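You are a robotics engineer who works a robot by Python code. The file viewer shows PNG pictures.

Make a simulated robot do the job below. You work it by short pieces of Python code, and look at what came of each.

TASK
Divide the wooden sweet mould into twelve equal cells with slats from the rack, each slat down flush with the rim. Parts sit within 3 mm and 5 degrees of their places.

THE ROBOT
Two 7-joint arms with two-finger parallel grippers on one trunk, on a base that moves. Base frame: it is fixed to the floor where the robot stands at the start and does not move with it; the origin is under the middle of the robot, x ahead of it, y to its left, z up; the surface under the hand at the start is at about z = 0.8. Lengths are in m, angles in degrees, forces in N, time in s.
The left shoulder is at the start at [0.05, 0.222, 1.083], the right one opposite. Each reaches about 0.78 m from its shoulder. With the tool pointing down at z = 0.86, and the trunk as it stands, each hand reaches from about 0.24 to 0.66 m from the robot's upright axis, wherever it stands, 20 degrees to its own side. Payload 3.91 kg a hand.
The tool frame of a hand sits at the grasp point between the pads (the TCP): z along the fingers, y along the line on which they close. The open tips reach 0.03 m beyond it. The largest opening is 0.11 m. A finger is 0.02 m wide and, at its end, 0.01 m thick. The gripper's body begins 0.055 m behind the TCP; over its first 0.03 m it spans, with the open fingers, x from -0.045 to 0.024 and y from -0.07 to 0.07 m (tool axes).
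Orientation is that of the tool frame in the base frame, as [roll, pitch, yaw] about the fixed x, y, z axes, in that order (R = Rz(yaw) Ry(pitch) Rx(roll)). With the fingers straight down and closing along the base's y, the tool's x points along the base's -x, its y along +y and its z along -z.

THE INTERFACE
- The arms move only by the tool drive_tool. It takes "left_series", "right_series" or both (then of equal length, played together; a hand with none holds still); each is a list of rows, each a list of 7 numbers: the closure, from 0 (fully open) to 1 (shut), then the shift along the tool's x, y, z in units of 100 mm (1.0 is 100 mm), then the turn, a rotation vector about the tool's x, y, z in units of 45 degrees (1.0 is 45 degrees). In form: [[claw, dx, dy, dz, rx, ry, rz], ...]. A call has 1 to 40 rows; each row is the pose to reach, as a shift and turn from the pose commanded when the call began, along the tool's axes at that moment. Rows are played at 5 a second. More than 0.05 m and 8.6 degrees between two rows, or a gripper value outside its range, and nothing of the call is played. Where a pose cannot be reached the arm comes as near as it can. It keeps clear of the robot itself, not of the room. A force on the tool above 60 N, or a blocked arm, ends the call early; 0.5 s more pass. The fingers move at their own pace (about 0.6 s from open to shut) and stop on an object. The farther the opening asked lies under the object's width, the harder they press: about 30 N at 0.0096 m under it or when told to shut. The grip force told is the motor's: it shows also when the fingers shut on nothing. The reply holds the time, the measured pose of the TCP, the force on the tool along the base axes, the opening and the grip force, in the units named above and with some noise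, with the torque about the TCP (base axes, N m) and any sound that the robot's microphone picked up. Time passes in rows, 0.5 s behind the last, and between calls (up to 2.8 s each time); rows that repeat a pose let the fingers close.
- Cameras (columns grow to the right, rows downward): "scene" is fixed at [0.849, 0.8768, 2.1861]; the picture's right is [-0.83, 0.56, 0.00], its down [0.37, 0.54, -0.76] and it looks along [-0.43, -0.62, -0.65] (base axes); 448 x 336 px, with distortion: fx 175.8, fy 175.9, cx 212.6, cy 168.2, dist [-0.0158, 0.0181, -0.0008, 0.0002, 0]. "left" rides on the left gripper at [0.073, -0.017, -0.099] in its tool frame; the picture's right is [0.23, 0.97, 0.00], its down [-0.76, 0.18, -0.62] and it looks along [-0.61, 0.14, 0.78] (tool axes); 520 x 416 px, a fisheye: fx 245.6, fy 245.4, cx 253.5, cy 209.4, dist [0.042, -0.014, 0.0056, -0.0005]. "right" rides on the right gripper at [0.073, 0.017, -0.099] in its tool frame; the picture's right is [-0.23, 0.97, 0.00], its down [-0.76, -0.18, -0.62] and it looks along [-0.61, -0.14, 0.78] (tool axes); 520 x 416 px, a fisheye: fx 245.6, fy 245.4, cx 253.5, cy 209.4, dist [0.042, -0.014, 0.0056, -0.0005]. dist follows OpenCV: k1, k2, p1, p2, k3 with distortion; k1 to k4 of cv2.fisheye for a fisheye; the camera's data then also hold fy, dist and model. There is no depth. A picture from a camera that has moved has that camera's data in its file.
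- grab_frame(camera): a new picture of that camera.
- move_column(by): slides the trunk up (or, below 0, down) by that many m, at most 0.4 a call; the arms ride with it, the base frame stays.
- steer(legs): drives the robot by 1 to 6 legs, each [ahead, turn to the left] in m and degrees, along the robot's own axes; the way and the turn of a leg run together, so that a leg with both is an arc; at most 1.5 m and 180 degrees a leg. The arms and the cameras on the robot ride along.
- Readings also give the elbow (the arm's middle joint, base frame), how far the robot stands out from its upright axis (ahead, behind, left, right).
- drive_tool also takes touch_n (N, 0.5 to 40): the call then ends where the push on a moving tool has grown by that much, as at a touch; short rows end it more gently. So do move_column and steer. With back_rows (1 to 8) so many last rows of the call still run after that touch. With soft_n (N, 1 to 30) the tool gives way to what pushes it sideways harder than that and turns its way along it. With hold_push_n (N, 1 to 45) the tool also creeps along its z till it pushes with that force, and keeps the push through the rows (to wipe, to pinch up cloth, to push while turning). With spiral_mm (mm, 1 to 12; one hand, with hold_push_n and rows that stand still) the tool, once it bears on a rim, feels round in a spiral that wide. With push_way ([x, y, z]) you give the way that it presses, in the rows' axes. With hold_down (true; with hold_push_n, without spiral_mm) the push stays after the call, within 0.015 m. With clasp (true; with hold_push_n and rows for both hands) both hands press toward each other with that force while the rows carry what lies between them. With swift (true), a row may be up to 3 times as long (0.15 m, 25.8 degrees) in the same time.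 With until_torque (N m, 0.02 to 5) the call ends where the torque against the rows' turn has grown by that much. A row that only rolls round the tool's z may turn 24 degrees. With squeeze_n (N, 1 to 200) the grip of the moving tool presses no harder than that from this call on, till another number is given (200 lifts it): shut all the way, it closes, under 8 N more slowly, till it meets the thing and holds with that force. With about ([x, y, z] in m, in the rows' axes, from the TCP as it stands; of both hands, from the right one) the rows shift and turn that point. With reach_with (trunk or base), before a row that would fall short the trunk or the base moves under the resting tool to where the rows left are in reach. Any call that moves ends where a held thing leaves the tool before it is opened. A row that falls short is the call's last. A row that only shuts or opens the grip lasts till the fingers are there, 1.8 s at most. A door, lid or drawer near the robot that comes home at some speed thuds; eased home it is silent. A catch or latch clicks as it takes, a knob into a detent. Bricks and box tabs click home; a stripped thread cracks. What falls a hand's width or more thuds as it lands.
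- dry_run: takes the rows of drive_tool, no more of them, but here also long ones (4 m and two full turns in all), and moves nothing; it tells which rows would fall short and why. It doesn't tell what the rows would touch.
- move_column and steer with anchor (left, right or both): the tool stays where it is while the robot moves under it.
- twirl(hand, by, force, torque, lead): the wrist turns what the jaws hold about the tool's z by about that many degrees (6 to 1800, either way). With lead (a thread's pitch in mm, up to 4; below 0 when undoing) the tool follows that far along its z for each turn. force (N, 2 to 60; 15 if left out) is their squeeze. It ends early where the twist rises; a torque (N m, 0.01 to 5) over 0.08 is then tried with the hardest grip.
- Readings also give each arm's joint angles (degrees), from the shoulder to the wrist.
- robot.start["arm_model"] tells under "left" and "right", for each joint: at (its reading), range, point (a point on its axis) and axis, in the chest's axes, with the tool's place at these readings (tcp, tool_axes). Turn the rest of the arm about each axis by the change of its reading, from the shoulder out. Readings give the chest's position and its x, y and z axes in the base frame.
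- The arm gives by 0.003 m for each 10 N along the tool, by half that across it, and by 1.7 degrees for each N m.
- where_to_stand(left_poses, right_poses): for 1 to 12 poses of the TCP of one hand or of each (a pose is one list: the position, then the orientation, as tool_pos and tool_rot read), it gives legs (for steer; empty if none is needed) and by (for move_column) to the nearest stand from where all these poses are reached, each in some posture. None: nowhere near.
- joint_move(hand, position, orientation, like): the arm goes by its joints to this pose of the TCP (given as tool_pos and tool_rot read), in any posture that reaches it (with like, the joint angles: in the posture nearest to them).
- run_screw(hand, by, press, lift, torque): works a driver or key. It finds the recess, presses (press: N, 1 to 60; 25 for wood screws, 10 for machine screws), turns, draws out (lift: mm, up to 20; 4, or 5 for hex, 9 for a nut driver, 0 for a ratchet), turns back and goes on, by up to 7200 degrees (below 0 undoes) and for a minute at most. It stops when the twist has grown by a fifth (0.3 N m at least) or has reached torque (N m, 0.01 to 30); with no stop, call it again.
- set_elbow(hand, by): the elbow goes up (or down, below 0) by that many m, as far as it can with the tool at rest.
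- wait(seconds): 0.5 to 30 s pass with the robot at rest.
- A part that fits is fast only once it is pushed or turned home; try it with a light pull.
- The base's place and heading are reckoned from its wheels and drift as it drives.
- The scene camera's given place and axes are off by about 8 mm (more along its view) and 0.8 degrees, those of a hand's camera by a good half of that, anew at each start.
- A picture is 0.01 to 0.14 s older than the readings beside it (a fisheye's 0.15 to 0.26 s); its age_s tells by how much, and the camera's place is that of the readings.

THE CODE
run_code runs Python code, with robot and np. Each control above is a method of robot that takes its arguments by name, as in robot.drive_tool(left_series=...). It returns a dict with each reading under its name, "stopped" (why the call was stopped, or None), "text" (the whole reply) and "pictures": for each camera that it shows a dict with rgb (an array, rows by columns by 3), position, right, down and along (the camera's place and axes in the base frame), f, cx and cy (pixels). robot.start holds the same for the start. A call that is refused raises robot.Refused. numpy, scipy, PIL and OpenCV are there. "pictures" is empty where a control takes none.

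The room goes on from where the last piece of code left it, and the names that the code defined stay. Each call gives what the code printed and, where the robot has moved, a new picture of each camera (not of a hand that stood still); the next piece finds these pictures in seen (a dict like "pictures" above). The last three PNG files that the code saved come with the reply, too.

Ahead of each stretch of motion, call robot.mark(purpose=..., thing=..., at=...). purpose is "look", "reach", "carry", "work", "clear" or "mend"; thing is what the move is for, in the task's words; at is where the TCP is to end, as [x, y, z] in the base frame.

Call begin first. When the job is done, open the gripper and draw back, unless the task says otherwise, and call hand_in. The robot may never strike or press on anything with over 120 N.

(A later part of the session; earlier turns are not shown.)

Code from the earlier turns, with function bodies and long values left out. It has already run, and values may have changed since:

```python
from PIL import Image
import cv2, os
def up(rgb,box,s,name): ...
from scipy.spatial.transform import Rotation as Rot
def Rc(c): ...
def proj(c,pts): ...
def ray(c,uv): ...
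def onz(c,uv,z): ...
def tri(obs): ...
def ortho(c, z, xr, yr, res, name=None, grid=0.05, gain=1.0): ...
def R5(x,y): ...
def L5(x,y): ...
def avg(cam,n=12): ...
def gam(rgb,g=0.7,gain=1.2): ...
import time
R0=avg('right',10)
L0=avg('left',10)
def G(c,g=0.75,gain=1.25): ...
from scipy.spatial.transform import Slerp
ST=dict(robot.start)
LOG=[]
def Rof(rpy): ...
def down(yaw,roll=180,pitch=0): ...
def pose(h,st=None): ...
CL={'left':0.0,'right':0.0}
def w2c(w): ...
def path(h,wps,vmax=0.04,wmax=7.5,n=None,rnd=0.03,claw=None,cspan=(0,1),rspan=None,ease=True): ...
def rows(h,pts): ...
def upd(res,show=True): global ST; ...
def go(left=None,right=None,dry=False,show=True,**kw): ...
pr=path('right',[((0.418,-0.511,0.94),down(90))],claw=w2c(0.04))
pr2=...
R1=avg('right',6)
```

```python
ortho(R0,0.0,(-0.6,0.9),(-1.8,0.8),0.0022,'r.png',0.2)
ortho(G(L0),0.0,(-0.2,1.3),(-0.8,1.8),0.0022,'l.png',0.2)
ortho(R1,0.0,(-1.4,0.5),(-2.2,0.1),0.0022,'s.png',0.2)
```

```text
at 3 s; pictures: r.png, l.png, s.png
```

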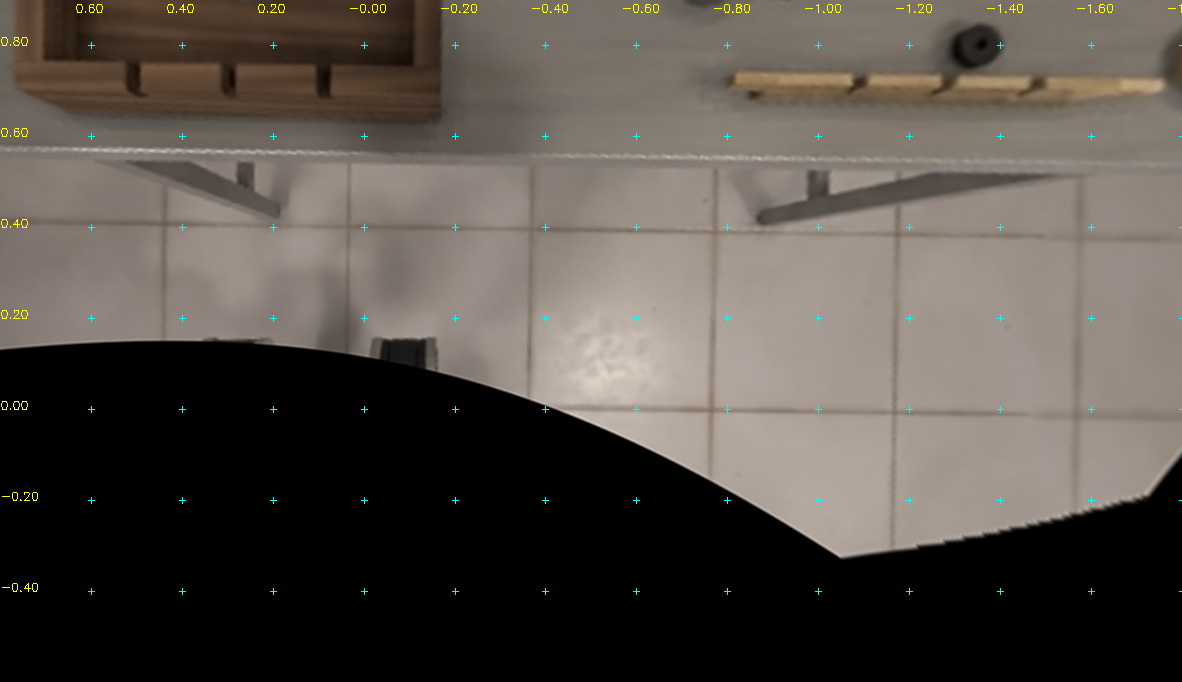

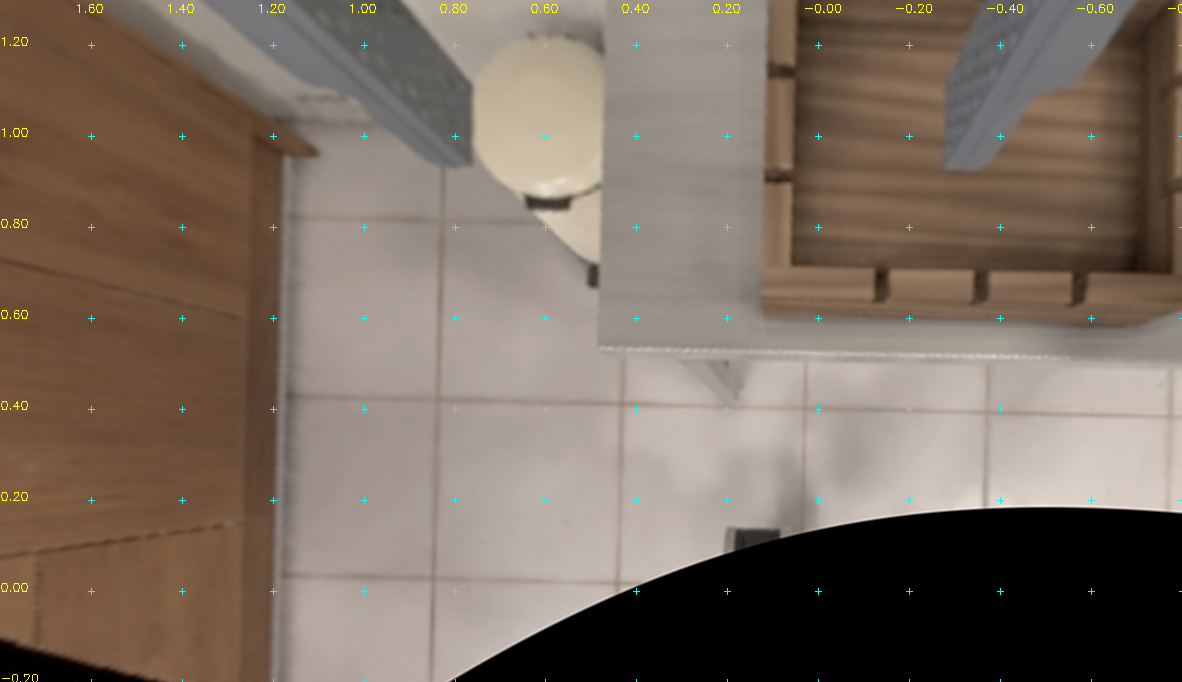

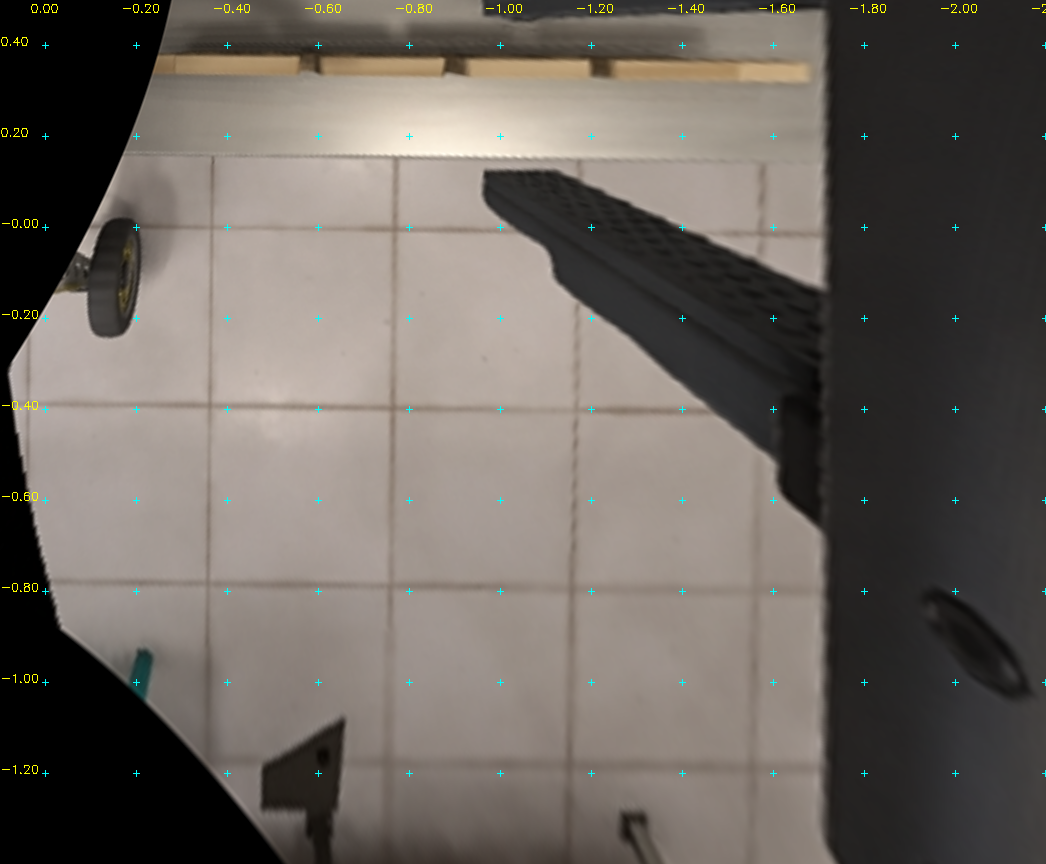

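```python
from scipy.optimize import least_squares
from scipy.ndimage import map_coordinates, gaussian_filter1d
PAR={};PRI={}
def par(n,v,s):
    if n not in PAR: PAR[n]=v
    PRI[n]=(v,s)
for h in ('left','right'):
    for k in 'xyz': par(h+'_p'+k,0,0.004); par(h+'_r'+k,0,0.007)
V={}
def addview(n,c,h,stand=0,sp=0.0006,sr=0.0008):
    V[n]=dict(c=c,h=h,stand=stand,st=dict(ST))
    for k in 'xyz': par(n+'_p'+k,0,sp); par(n+'_r'+k,0,sr)
    if stand:
        par('st%d_x'%stand,0,0.01);par('st%d_y'%stand,0,0.01);par('st%d_a'%stand,0,0.02)
def Rz(a): return np.array([[np.cos(a),-np.sin(a),0],[np.sin(a),np.cos(a),0],[0,0,1]])
def s2w(s,p=None):
    p=p or PAR
    if not s: return np.eye(3),np.zeros(3)
    R=Rz(p['st%d_a'%s]); piv=np.array([0.5,0,0])
    return R, piv-R@piv+np.array([p['st%d_x'%s],p['st%d_y'%s],0])
def cam(n,p=None):
    p=p or PAR; v=V[n]; c=dict(v['c']); h=v['h']
    U,_,Vt=np.linalg.svd(Rc(c)); R=U@Vt
    pos=c['position']+R@np.array([p[h+'_p'+k] for k in 'xyz'])+np.array([p[n+'_p'+k] for k in 'xyz'])
    R=R@cv2.Rodrigues(np.array([p[h+'_r'+k]+p[n+'_r'+k] for k in 'xyz'],float))[0]
    A,t=s2w(v['stand'],p); R=A@R; pos=A@pos+t
    c['position']=pos;c['right'],c['down'],c['along']=R.T
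    return c
def camrays(c,uv):
    uv=np.atleast_2d(uv);x=(uv[:,0]-c['cx'])/c['f'];y=(uv[:,1]-c['cy'])/c['fy'];td=np.hypot(x,y)+1e-12;th=td.copy();k=c['dist']
    for i in range(20): th=td/(1+k[0]*th**2+k[1]*th**4+k[2]*th**6+k[3]*th**8)
    return np.stack([x/td*np.sin(th),y/td*np.sin(th),np.cos(th)],1)
OBS={}
def measure(n,fn,kind='edge',w=3,step=5,thr=2.0,mask=None,sign=0):
    """edge points along the model segment fn(PAR)->(P0,P1)"""
    c=cam(n); P0,P1=map(np.asarray,fn(PAR)); im=c['rgb'].astype(float)
    t=np.linspace(0,1,60); uv=proj(c,P0+np.outer(t,P1-P0)); s=np.r_[0,np.cumsum(np.linalg.norm(np.diff(uv,axis=0),axis=1))]
    m=max(1,int(round(s[-1]/step))); out=[]; ds=np.arange(-w-1.5,w+1.51,0.25)
    for i in range(m):
        ss=(i+np.linspace(0.1,0.9,5))/m*s[-1]; tt=np.interp(ss,s,t); q=proj(c,P0+np.outer(tt,P1-P0))
        d=q[-1]-q[0]; d/=np.linalg.norm(d)+1e-12; nr=np.array([-d[1],d[0]])
        pts=q[:,None,:]+ds[None,:,None]*nr
        if pts[...,0].min()<1 or pts[...,0].max()>518 or pts[...,1].min()<1 or pts[...,1].max()>414: continue
        if np.hypot(q[2,0]-c['cx'],q[2,1]-c['cy'])>278: continue
        if mask is not None and mask[pts[...,1].round().astype(int),pts[...,0].round().astype(int)].any(): continue
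        pr=np.stack([map_coordinates(im[...,k],[pts[...,1],pts[...,0]],order=1).mean(0) for k in range(3)],1)
        if kind=='valley': g=gaussian_filter1d(pr.mean(1),3.5,order=2,mode='nearest')*16
        else:
            gg=gaussian_filter1d(pr,2.0,axis=0,order=1,mode='nearest')*4
            g=np.sqrt((gg**2).mean(1)) if sign==0 else sign*gg.mean(1)
        ok=np.abs(ds)<=w; j=np.argmax(np.where(ok,g,-1e9))
        if g[j]<thr or g[j]<g[j-1] or g[j]<g[j+1]: continue
        o=ds[j]+0.25*0.5*(g[j-1]-g[j+1])/(g[j-1]-2*g[j]+g[j+1]-1e-12)
        out.append(q[2]+o*nr)
    return np.array(out).reshape(-1,2)
def addline(key,n,fn,sig=0.3,**kw):
    uv=measure(n,fn,**kw)
    if len(uv): OBS[(n,key)]=dict(t='l',n=n,fn=fn,uv=uv,d=camrays(V[n]['c'],uv),sig=sig*max(1,np.sqrt(len(uv)/6)))
    else: OBS.pop((n,key),None)
def addpt(key,n,fn,uv,sig=0.4): OBS[(n,key)]=dict(t='p',n=n,fn=fn,uv=np.array([uv],float),sig=sig)
def res1(o,c,p):
    if o['t']=='p': return (proj(c,o['fn'](p))-o['uv']).ravel()
    P0,P1=o['fn'](p); a=P0-c['position'];b=P1-c['position']
    N=np.array([a[1]*b[2]-a[2]*b[1],a[2]*b[0]-a[0]*b[2],a[0]*b[1]-a[1]*b[0]]);N/=np.linalg.norm(N)
    return o['d']@(Rc(c).T@N)*c['f']
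class Spy(dict):
    def __getitem__(s,k): s.used.add(k); return dict.__getitem__(s,k)
COV={}
def solve(free=None,it=6,verbose=True):
    obs=list(OBS.values()); dep=[]; cdep={}
    for n in {o['n'] for o in obs}:
        sp=Spy(PAR);sp.used=set();cam(n,sp);cdep[n]=sp.used
    for o in obs:
        sp=Spy(PAR);sp.used=set();o['fn'](sp);dep.append(sp.used)
    names=sorted(set().union(*dep,*cdep.values()))
    if free is not None: names=[k for k in names if free(k)]
    ix={k:i for i,k in enumerate(names)}; e=1e-6
    for _ in range(it):
        H=np.zeros((len(names),)*2);g=np.zeros(len(names))
        C={n:cam(n) for n in cdep}; Cd={}
        for n in cdep:
            for k in cdep[n]:
                if k in ix: PAR[k]+=e;Cd[n,k]=cam(n);PAR[k]-=e
        for o,dp in zip(obs,dep):
            n=o['n'];r=res1(o,C[n],PAR); ks=[k for k in dp|cdep[n] if k in ix]
            if not ks: continue
            J=np.zeros((len(r),len(ks)))
            for j,k in enumerate(ks):
                PAR[k]+=e;J[:,j]=(res1(o,Cd.get((n,k),C[n]),PAR)-r)/e;PAR[k]-=e
            w=1/o['sig']**2/(1+(r/(0.6 if _>1 else 3))**2); I=[ix[k] for k in ks]
            H[np.ix_(I,I)]+=J.T@(J*w[:,None]); g[I]+=J.T@(w*r)
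        for k,i in ix.items(): H[i,i]+=1/PRI[k][1]**2; g[i]+=(PAR[k]-PRI[k][0])/PRI[k][1]**2
        dx=-np.linalg.solve(H,g)
        for k,i in ix.items(): PAR[k]+=dx[i]
    sd=np.sqrt(np.diag(np.linalg.inv(H))); COV.update(dict(zip(names,sd)))
    if verbose:
        for n in cdep:
            c=cam(n);r=np.concatenate([res1(o,c,PAR) for o in obs if o['n']==n]); print(n,len(r),'mad %.2f'%(1.48*np.median(np.abs(r))),end='; ')
        print()
def show(*pre): print(', '.join('%s=%.4f(%.4f)'%(k,PAR[k],COV.get(k,0)) for k in PAR if k.startswith(pre)))
def overlay(n,box,s,name,g=True,extra=()):
    c=cam(n);x0,y0,x1,y1=box; rgb=gam(c['rgb'],0.8,1.15) if g else c['rgb']
    im=np.array(Image.fromarray(rgb).crop(box).resize((int((x1-x0)*s),int((y1-y0)*s)),Image.BICUBIC))
    f=lambda uv:(((uv-[x0,y0])+.5)*s-.5)
    def seg(P0,P1,col): cv2.polylines(im,[(f(proj(c,np.asarray(P0)+np.outer(np.linspace(0,1,20),np.asarray(P1)-P0)))*16).astype(np.int32)],False,col,1,cv2.LINE_AA,4)
    for o in OBS.values():
        if o['n']!=n: continue
        if o['t']=='l': seg(*o['fn'](PAR),(0,255,0))
        else: cv2.drawMarker(im,tuple(map(int,f(proj(c,o['fn'](PAR)))[0].round())),(0,255,0),cv2.MARKER_CROSS,9,1)
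        for q in f(o['uv']): cv2.circle(im,tuple(map(int,(q*16).round())),24,(255,0,0),-1,cv2.LINE_AA,4)
    for P0,P1 in extra: seg(P0,P1,(0,255,255))
    if name: Image.fromarray(im).save(name)
    return im
addview('R0',R0,'right');addview('L0',L0,'left');addview('R1',R1,'right')
par('t_x',0.402,0.05);par('t_y',0.036,0.05);par('t_a',-0.014,0.05);par('t_sx',0.397,0.02);par('t_sy',0.40,0.02)
def tileP(p,i,j): return np.array([p['t_x'],p['t_y'],0])+Rz(p['t_a'])@np.array([i*p['t_sx'],j*p['t_sy'],0])
def tl(i0,j0,i1,j1): return lambda p:(tileP(p,i0,j0),tileP(p,i1,j1))
TL={'R0':[(0,1.8,0,-1.9),(0,-2.4,0,-4),(-1,-1.3,-1,-3.6),(-.6,1,.1,1),(-.3,0,.3,0),(-.9,-1,.3,-1),(-1.3,-2,.3,-2),(-1.7,-3,.1,-3),(-1.5,-4,.2,-4)],
    'L0':[(0,2.8,0,-1.8),(-1,2.8,-1,1.2),(1,2.8,1,1.6),(-1.3,2,1.2,2),(-.9,1,.2,1),(-.5,0,.2,0),(-.5,-1,.2,-1)],
    'R1':[(-1,-.7,-1,-2.5),(-2,-.2,-2,-3.8),(-3,-.3,-3,-4.2),(-4,-1.9,-4,-4.2),(-.7,-1,-4.2,-1),(-.7,-2,-4.4,-2),(-1.6,-3,-4.4,-3),(-2.5,-4,-4.4,-4)]}
def addtiles(n,w=3):
    for t in TL[n]: addline(('tile',t),n,tl(*t),kind='valley',w=w,step=8,thr=1.0,sig=0.25)
for w in (4,2):
    for n in TL: addtiles(n,w)
    solve()
show('left','right','t_','R0','R1','L0')
overlay('R1',(0,0,520,416),2.2,'r.png');overlay('R0',(0,0,520,416),2.2,'s.png');overlay('L0',(0,0,520,416),2.2,'l.png')
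```

```text
R0 129 mad 0.10; R1 165 mad 0.12; L0 112 mad 0.10; 
R0 130 mad 0.10; R1 164 mad 0.11; L0 113 mad 0.09; 
left_px=0.0071(0.0025), left_rx=0.0014(0.0024), left_py=0.0005(0.0030), left_ry=-0.0017(0.0034), left_pz=0.0011(0.0027), left_rz=-0.0053(0.0035), right_px=0.0017(0.0014), right_rx=-0.0001(0.0012), right_py=-0.0024(0.0022), right_ry=-0.0061(0.0029), right_pz=0.0016(0.0023), right_rz=0.0032(0.0035), R0_px=-0.0001(0.0006), R0_rx=0.0005(0.0008), R0_py=-0.0001(0.0006), R0_ry=0.0003(0.0007), R0_pz=-0.0000(0.0006), R0_rz=-0.0004(0.0007), L0_px=-0.0000(0.0006), L0_rx=0.0000(0.0008), L0_py=0.0002(0.0006), L0_ry=-0.0000(0.0008), L0_pz=-0.0000(0.0006), L0_rz=-0.0001(0.0008), R1_px=0.0001(0.0006), R1_rx=-0.0005(0.0008), R1_py=-0.0001(0.0006), R1_ry=-0.0004(0.0007), R1_pz=-0.0000(0.0006), R1_rz=0.0004(0.0007), t_x=0.4016(0.0021), t_y=0.0320(0.0016), t_a=-0.0199(0.0045), t_sx=0.3925(0.0010), t_sy=0.4021(0.0009)
at 3 s; pictures: r.png, s.png, l.png
```

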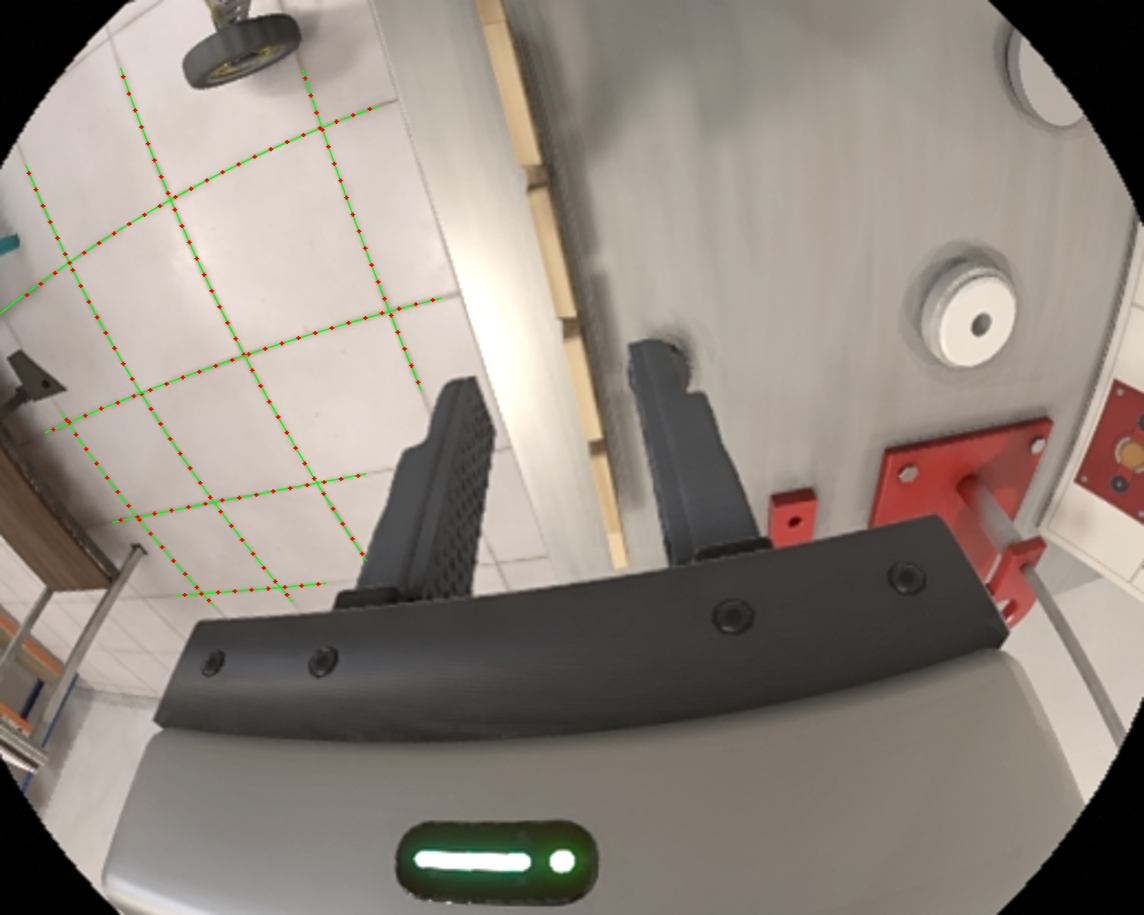

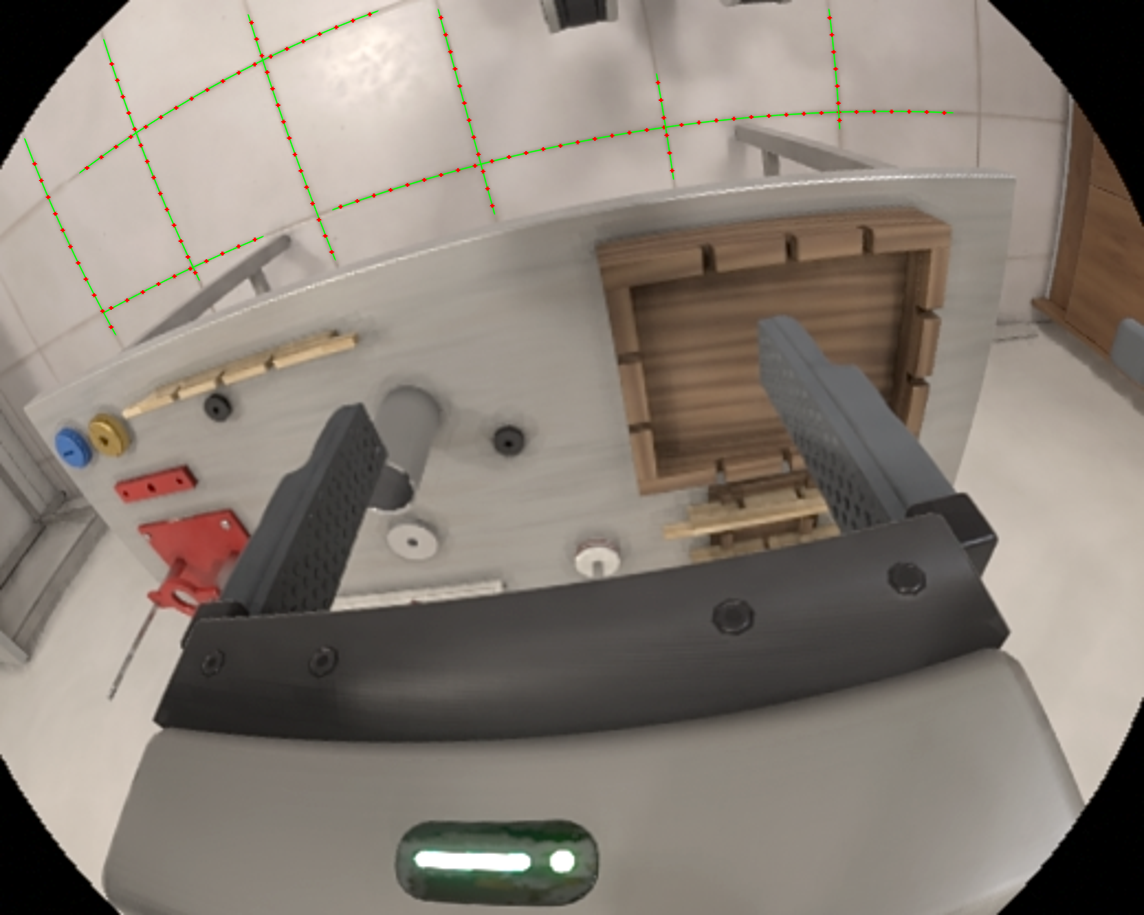

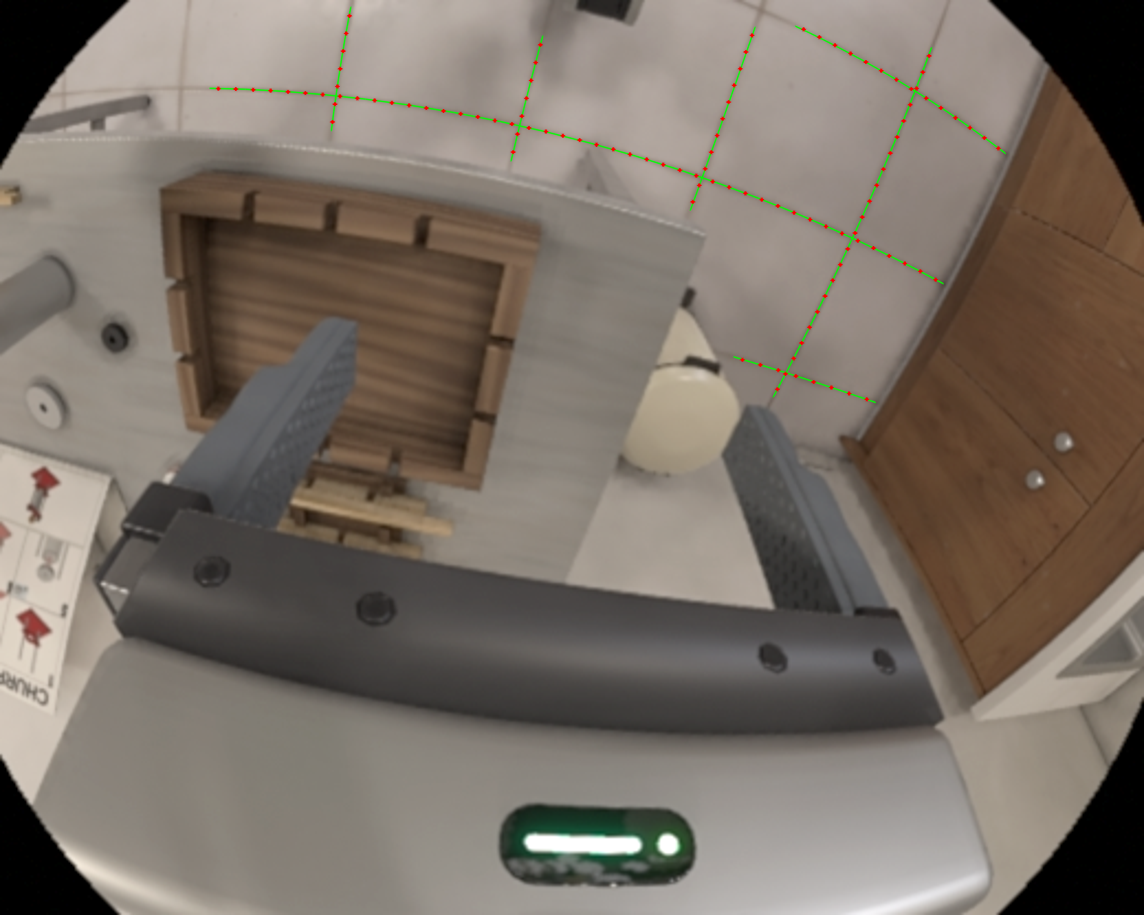

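```python
def tiles(items,name,half=14,s=12,cols=4,g=(0.6,1.3)):
    ims=[]
    for c,(u,v) in items:
        u=int(round(u));v=int(round(v)); x0,y0=u-half,v-half
        im=np.array(Image.fromarray(gam(c['rgb'],*g)).crop((x0,y0,x0+2*half,y0+2*half)).resize((2*half*s,2*half*s),Image.BICUBIC))
        for k in range(2*half):
            if (x0+k)%5==0: cv2.line(im,(int((k+.5)*s),0),(int((k+.5)*s),8),(255,255,0),1); cv2.putText(im,str(x0+k),(int((k+.5)*s)-12,20),0,0.38,(255,255,0),1)
            if (y0+k)%5==0: cv2.line(im,(0,int((k+.5)*s)),(8,int((k+.5)*s)),(255,255,0),1); cv2.putText(im,str(y0+k),(10,int((k+.5)*s)+4),0,0.38,(255,255,0),1)
        for a in range(2*half):
            for b in range(2*half):
                if (x0+a)%5==0 and (y0+b)%5==0: cv2.circle(im,(int((a+.5)*s),int((b+.5)*s)),1,(0,255,255),-1)
        im[-2:]=255;im[:,-2:]=255; ims.append(im)
    while len(ims)%cols: ims.append(np.zeros_like(ims[0]))
    Image.fromarray(np.vstack([np.hstack(ims[i:i+cols]) for i in range(0,len(ims),cols)])).save(name)
tiles([(R0,(96,301)),(R0,(146,300)),(R0,(333,280)),(R0,(412,263)),(L0,(96,260)),(L0,(171,276)),(L0,(351,299)),(L0,(402,300))],'r.png',half=12,s=13)
tiles([(R0,(162,194)),(R0,(352,156)),(R1,(214,182)),(R1,(293,165)),(L0,(153,156)),(L0,(340,194))],'l.png',half=18,s=11,cols=3)
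up(gam(R1['rgb'],0.9,1.05),(200,0,330,270),4.5,'s.png')
```

```text
at 3 s; pictures: r.png, l.png, s.png
```

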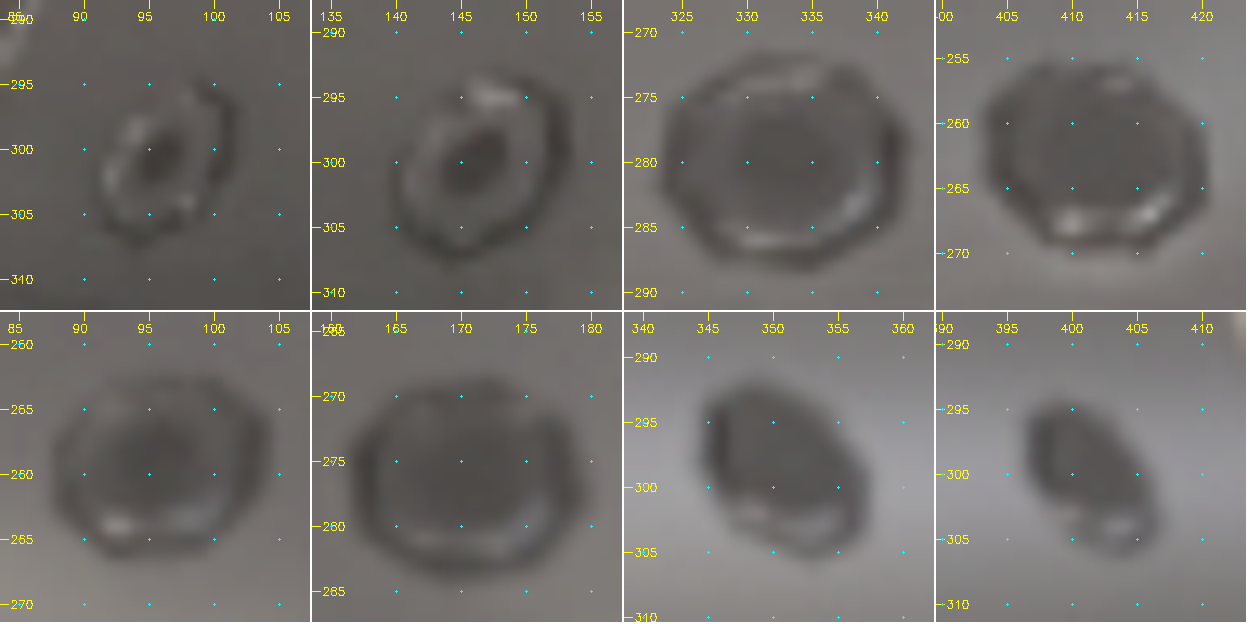

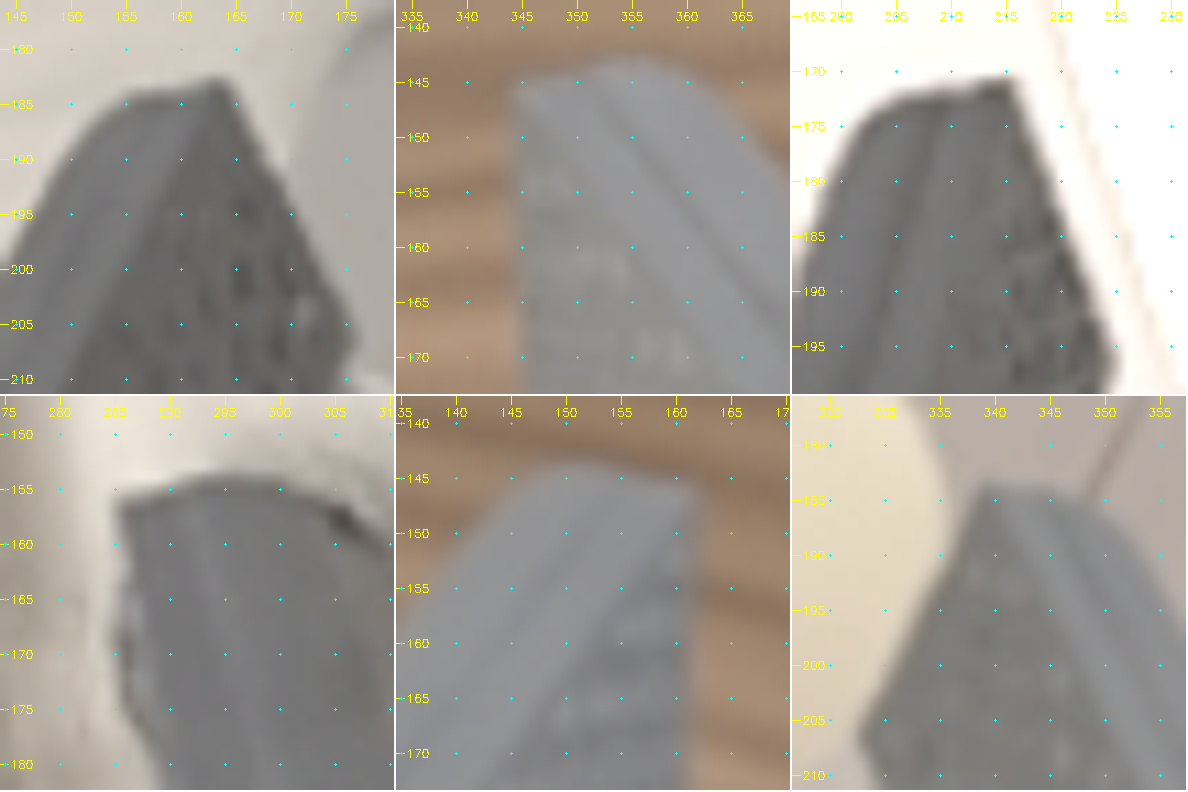

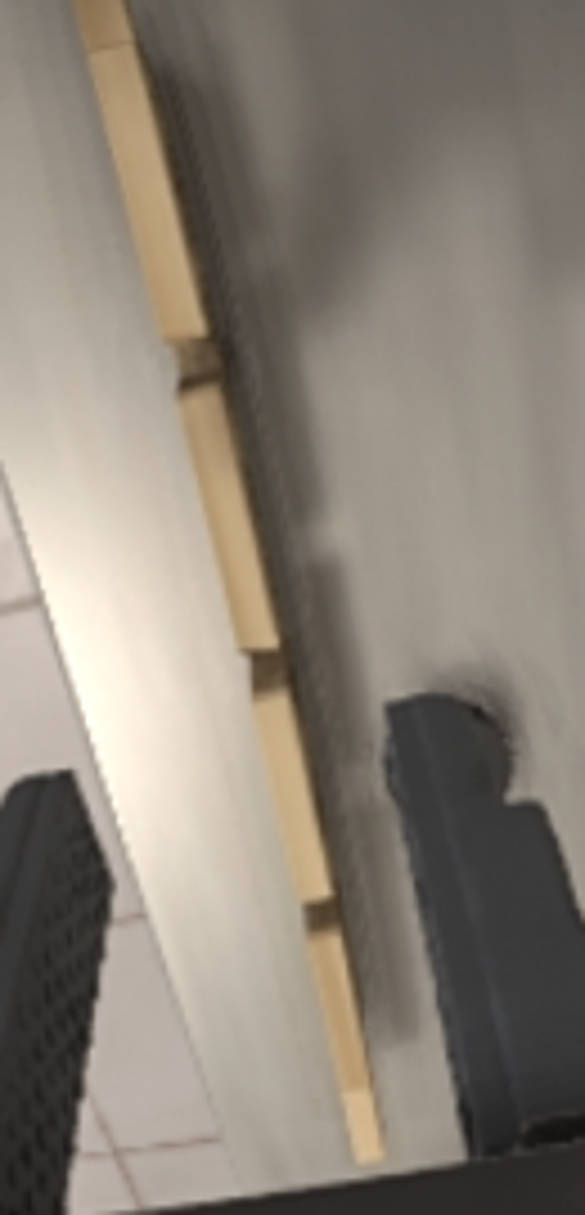

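```python
def toolview(n,c,h,st):
    p,r=pose(h,st); d=dict(c); d['position']=r.inv().apply(c['position']-p)
    for k in ('right','down','along'): d[k]=r.inv().apply(c[k])
    print(n,np.round(d['position'],4),np.round(d['right'],4),np.round(d['along'],4))
    addview(n,d,h,0,1e-4,2e-4)
toolview('tR0',R0,'right',robot.start);toolview('tL0',L0,'left',robot.start);toolview('tR1',R1,'right',ST)
par('g_sx',0.024,0.01);par('g_sz',-0.065,0.01);par('g_y1',0.025,0.02);par('g_y2',0.05,0.02);par('g_fx',0.009,0.002);par('g_fz',0.03,0.001);par('g_dw',0,0.0007)
scr=lambda s,k:(lambda p:np.array([p['g_sx'],s*p[k],p['g_sz']]))
for n,L in (('tR0',[(96.3,301.0),(146.4,300.4),(332.7,279.9),(411.9,262.5)]),('tL0',[(95.9,259.6),(170.6,276.5),(350.8,299.0),(401.7,300.3)])):
    for (s,k),uv in zip([(-1,'g_y2'),(-1,'g_y1'),(1,'g_y1'),(1,'g_y2')],L): addpt(('scr',s,k),n,scr(s,k),uv,0.5)
fin=lambda sx,sy,w:(lambda p:np.array([sx*p['g_fx'],sy*(w/2+p['g_dw']),p['g_fz']]))
for n,w,L in (('tR0',0.11,[(1,-1,(164.2,182.3)),(-1,-1,(176.2,206.8)),(1,1,(344.0,145.6))]),('tR1',0.0401,[(1,-1,(216.0,170.3)),(-1,-1,(225.3,196.5)),(1,1,(285.0,156.2))]),('tL0',0.11,[(1,-1,(162.3,145.7)),(1,1,(338.5,183.0)),(-1,1,(327.3,206.6))])):
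    for sx,sy,uv in L: addpt(('fin',sx,sy),n,fin(sx,sy,w),uv,0.4)
solve(it=10);show('left','right','g_')
for k,o in OBS.items():
    if o['t']=='p': print(k,np.round(res1(o,cam(o['n']),PAR),1))
```

```text
tR0 [ 0.0736  0.0178 -0.0987] [-0.2243  0.9746 -0.0014] [-0.6083 -0.1389  0.7815]
tL0 [ 0.0718 -0.017  -0.0969] [0.228  0.9736 0.001 ] [-0.6068  0.1413  0.7822]
tR1 [ 0.0736  0.0178 -0.0992] [-2.255e-01  9.742e-01 -6.000e-04] [-0.6077 -0.1403  0.7817]
R0 130 mad 0.11; tL0 14 mad 0.23; tR1 6 mad 0.25; tR0 14 mad 0.19; R1 164 mad 0.12; L0 113 mad 0.14; 
left_px=0.0017(0.0002), left_rx=-0.0015(0.0013), left_py=-0.0026(0.0006), left_ry=0.0015(0.0015), left_pz=-0.0030(0.0009), left_rz=-0.0045(0.0013), right_px=-0.0002(0.0002), right_rx=0.0003(0.0009), right_py=-0.0021(0.0006), right_ry=-0.0053(0.0012), right_pz=0.0022(0.0009), right_rz=0.0019(0.0013), g_sx=0.0238(0.0005), g_sz=-0.0633(0.0010), g_y1=0.0249(0.0002), g_y2=0.0455(0.0004), g_fx=0.0098(0.0001), g_fz=0.0305(0.0009), g_dw=0.0005(0.0002)
('tR0', ('scr', -1, 'g_y2')) [-0.1  0.3]
('tR0', ('scr', -1, 'g_y1')) [0.2 0.3]
('tR0', ('scr', 1, 'g_y1')) [-0.1  0.1]
('tR0', ('scr', 1, 'g_y2')) [-0.5 -0. ]
('tL0', ('scr', -1, 'g_y2')) [-0.2 -0.3]
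('tL0', ('scr', -1, 'g_y1')) [-0.1 -0.1]
('tL0', ('scr', 1, 'g_y1')) [ 0.1 -0.2]
('tL0', ('scr', 1, 'g_y2')) [0.  0.1]
('tR0', ('fin', 1, -1)) [-0.1  0.3]
('tR0', ('fin', -1, -1)) [ 0.1 -0.3]
('tR0', ('fin', 1, 1)) [-0.  -0.2]
('tR1', ('fin', 1, -1)) [ 0.1 -0.1]
('tR1', ('fin', -1, -1)) [ 0.4 -0.2]
('tR1', ('fin', 1, 1)) [-0.1 -0.4]
('tL0', ('fin', 1, -1)) [-0.1  0.4]
('tL0', ('fin', 1, 1)) [0.8 0.4]
('tL0', ('fin', -1, 1)) [0.  0.3]
at 3 s; pictures: none, as the robot has not moved
```

```python
def polymask(*polys):
    m=np.zeros((416,520),np.uint8)
    for p in polys: cv2.fillPoly(m,[np.array(p,np.int32)],1)
    return m.astype(bool)
bodyR=[(0,290),(88,279),(200,270),(300,257),(425,232),(470,280),(520,330),(520,416),(0,416)]
bodyL=[(0,330),(45,270),(82,229),(200,256),(300,268),(410,275),(520,290),(520,416),(0,416)]
MASK={'R0':polymask(bodyR,[(342,143),(360,141),(378,162),(392,164),(425,222),(445,222),(455,250),(380,247),(343,175)],[(165,180),(179,207),(150,280),(90,280),(128,213),(152,183)]),
      'L0':polymask(bodyL,[(164,143),(163,177),(128,243),(45,270),(68,218),(116,164),(130,163),(146,141)],[(337,181),(350,183),(400,278),(350,278),(325,207)]),
      'R1':polymask(bodyR,[(217,168),(228,197),(215,272),(150,280),(182,203),(203,170)],[(283,153),(310,152),(324,178),(350,247),(303,260),(283,175)])}
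par('m_x',0.513,0.05);par('m_y',-0.034,0.05);par('m_a',-0.02,0.1);par('m_z',0.861,0.02)
par('m_ix',0.089,0.01);par('m_iy',0.118,0.01);par('m_w',0.018,0.005);par('m_px',0.0625,0.005);par('m_py',0.061,0.005);par('m_sw',0.005,0.002)
def mP(p,x,y,dz=0,m='m'): return np.array([p[m+'_x'],p[m+'_y'],p['m_z']+dz])+Rz(p[m+'_a'])@np.array([x,y,0])
def mould_edges(m='m'):
    E={}
    for s in (-1,1):
        for io in (0,1):
            for k in range(4):   # long walls, between the slots
                def f(p,s=s,io=io,k=k):
                    x=s*(p['m_ix']+io*p['m_w']); a=max((k-2)*p['m_py']+0.009,-p['m_iy']+0.006); b=min((k-1)*p['m_py']-0.009,p['m_iy']-0.006)
                    return mP(p,x,a,0,m),mP(p,x,b,0,m)
                E['X',s,io,k]=f
            for k in range(3):
                def f(p,s=s,io=io,k=k):
                    y=s*(p['m_iy']+io*p['m_w']); a=max((k-1.5)*p['m_px']+0.009,-p['m_ix']+0.006); b=min((k-.5)*p['m_px']-0.009,p['m_ix']-0.006)
                    return mP(p,a,y,0,m),mP(p,b,y,0,m)
                E['Y',s,io,k]=f
        for e in (-1,1):
            for k in (-1,0,1):
                E['sX',s,e,k]=lambda p,s=s,e=e,k=k:(mP(p,s*(p['m_ix']+.003),k*p['m_py']+e*p['m_sw'],0,m),mP(p,s*(p['m_ix']+p['m_w']-.003),k*p['m_py']+e*p['m_sw'],0,m))
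            for k in (-.5,.5):
                E['sY',s,e,k]=lambda p,s=s,e=e,k=k:(mP(p,k*p['m_px']+e*p['m_sw'],s*(p['m_iy']+.003),0,m),mP(p,k*p['m_px']+e*p['m_sw'],s*(p['m_iy']+p['m_w']-.003),0,m))
    return E
def addmould(n,w=2,m='m',slots=True,skip=lambda k:False):
    c=cam(n); q=Rz(-PAR[m+'_a'])@(c['position']-[PAR[m+'_x'],PAR[m+'_y'],0])
    for k,f in mould_edges(m).items():
        OBS.pop((n,('m',)+k),None)
        if skip(k): continue
        mid=np.mean(f(PAR),0); mid=Rz(-PAR[m+'_a'])@(mid-[PAR[m+'_x'],PAR[m+'_y'],0])
        if k[0] in 'XY':
            ax=0 if k[0]=='X' else 1; nrm=k[1]*(1 if k[2] else -1)   # face normal of the wall face under this edge
            occl=(q[ax]-mid[ax])*nrm<0
            if occl: addline(('m',)+k,n,f,w=w,step=6,thr=3,mask=MASK.get(n),sig=0.25)
        elif slots:
            ax=1 if k[0]=='sX' else 0; occl=(q[ax]-mid[ax])*(-k[2])<0
            addline(('m',)+k,n,f,w=min(w,1.5),step=4,thr=3,mask=MASK.get(n),sig=0.3 if occl else 0.8)
for w in (3,2,1.5):
    for n in ('R0','L0'): addmould(n,w,slots=w<3)
    solve()
show('left','right','m_')
overlay('R0',(255,80,445,240),6,'r.png');overlay('L0',(60,65,255,235),6,'l.png')
```

```text
R0 173 mad 0.12; tL0 14 mad 0.24; tR1 6 mad 0.27; tR0 14 mad 0.20; R1 164 mad 0.12; L0 172 mad 0.12; 
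R0 200 mad 0.14; tL0 14 mad 0.25; tR1 6 mad 0.28; tR0 14 mad 0.20; R1 164 mad 0.12; L0 197 mad 0.14; 
R0 201 mad 0.14; tL0 14 mad 0.25; tR1 6 mad 0.28; tR0 14 mad 0.20; R1 164 mad 0.12; L0 197 mad 0.15; 
left_px=0.0017(0.0002), left_rx=-0.0005(0.0012), left_py=-0.0024(0.0006), left_ry=0.0020(0.0013), left_pz=-0.0029(0.0009), left_rz=-0.0047(0.0012), right_px=-0.0002(0.0002), right_rx=0.0006(0.0009), right_py=-0.0021(0.0006), right_ry=-0.0049(0.0011), right_pz=0.0022(0.0009), right_rz=0.0012(0.0011), m_x=0.5145(0.0008), m_y=-0.0357(0.0005), m_a=-0.0165(0.0015), m_z=0.8569(0.0013), m_ix=0.0905(0.0002), m_iy=0.1204(0.0003), m_w=0.0181(0.0002), m_px=0.0657(0.0004), m_py=0.0621(0.0002), m_sw=0.0052(0.0001)
at 3 s; pictures: r.png, l.png
```

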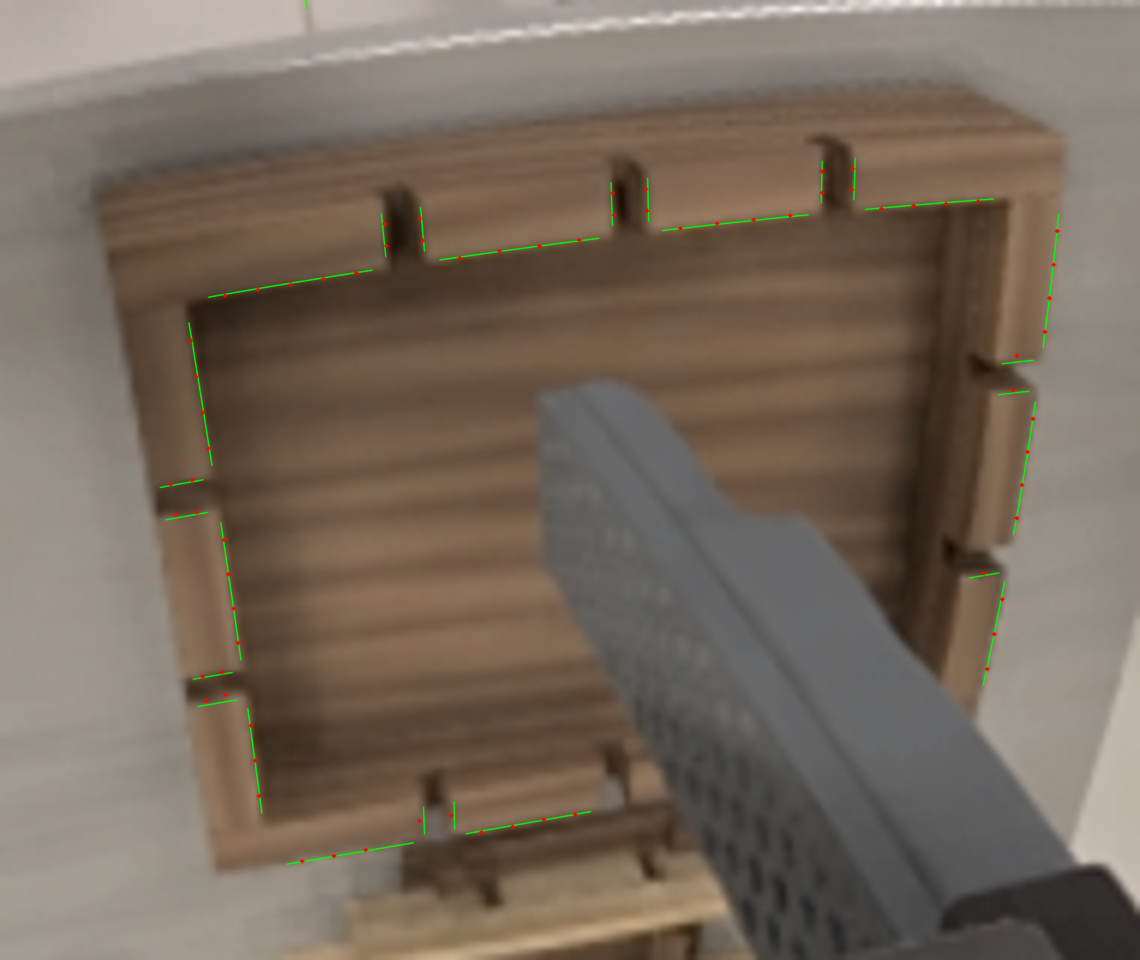

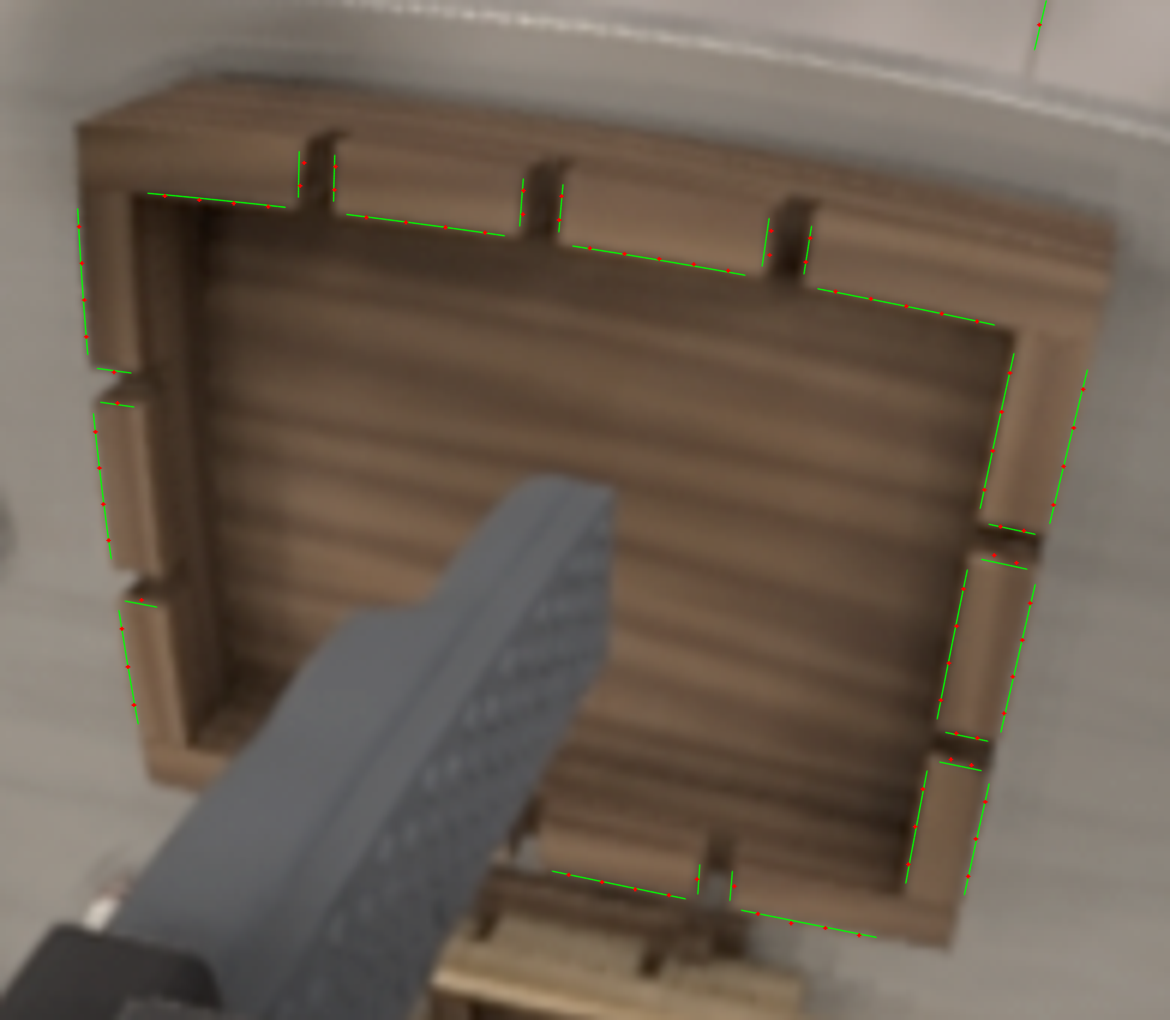

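```python
par('s_ht',0.004,0.002);par('s_nw',0.005,0.002);par('l_hl',0.146,0.01);par('l_hb',0.117,0.01);par('s_h',0.04,0.01);par('l_p',0.062,0.002)
def slatpar(a,x,y,z,ang): par(a+'_x',x,0.03);par(a+'_y',y,0.03);par(a+'_z',z,0.02);par(a+'_a',ang,0.2)
def sP(p,a,u,v,dz=0):  # u along the slat, v across
    return np.array([p[a+'_x'],p[a+'_y'],p[a+'_z']+dz])+Rz(p[a+'_a'])@np.array([u,v,0])
def long_edges(a):
    E={}
    for s in (-1,1):
        for k in range(4):
            def f(p,s=s,k=k):
                u0=(k-2)*p['l_p']+0.008 if k else -p['l_hl']+0.004; u1=(k-1)*p['l_p']-0.008 if k<3 else p['l_hl']-0.004
                return sP(p,a,u0,s*p['s_ht']),sP(p,a,u1,s*p['s_ht'])
            E['side',s,k]=f
        E['end',s]=lambda p,s=s:(sP(p,a,s*p['l_hl'],-.0025),sP(p,a,s*p['l_hl'],.0025))
        for k in (-1,0,1):
            E['n',s,k]=lambda p,s=s,k=k:(sP(p,a,k*p['l_p']+s*p['s_nw'],-.0025),sP(p,a,k*p['l_p']+s*p['s_nw'],.0025))
    return E
slatpar('A',0.42,-0.523,0.84,np.pi/2-0.01)
def addlong(n,a,w=2,skip=lambda k:False,sig=0.3):
    for k,f in long_edges(a).items():
        OBS.pop((n,(a,)+k),None)
        if not skip(k): addline((a,)+k,n,f,w=w,step=6,thr=3,mask=MASK.get(n),sig=sig)
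ex=[f(PAR) for f in long_edges('A').values()]
overlay('R1',(200,0,330,270),4.5,'s.png',extra=ex);overlay('R0',(45,135,175,205),9,'r.png',extra=ex)
```

```text
at 3 s; pictures: s.png, r.png
```

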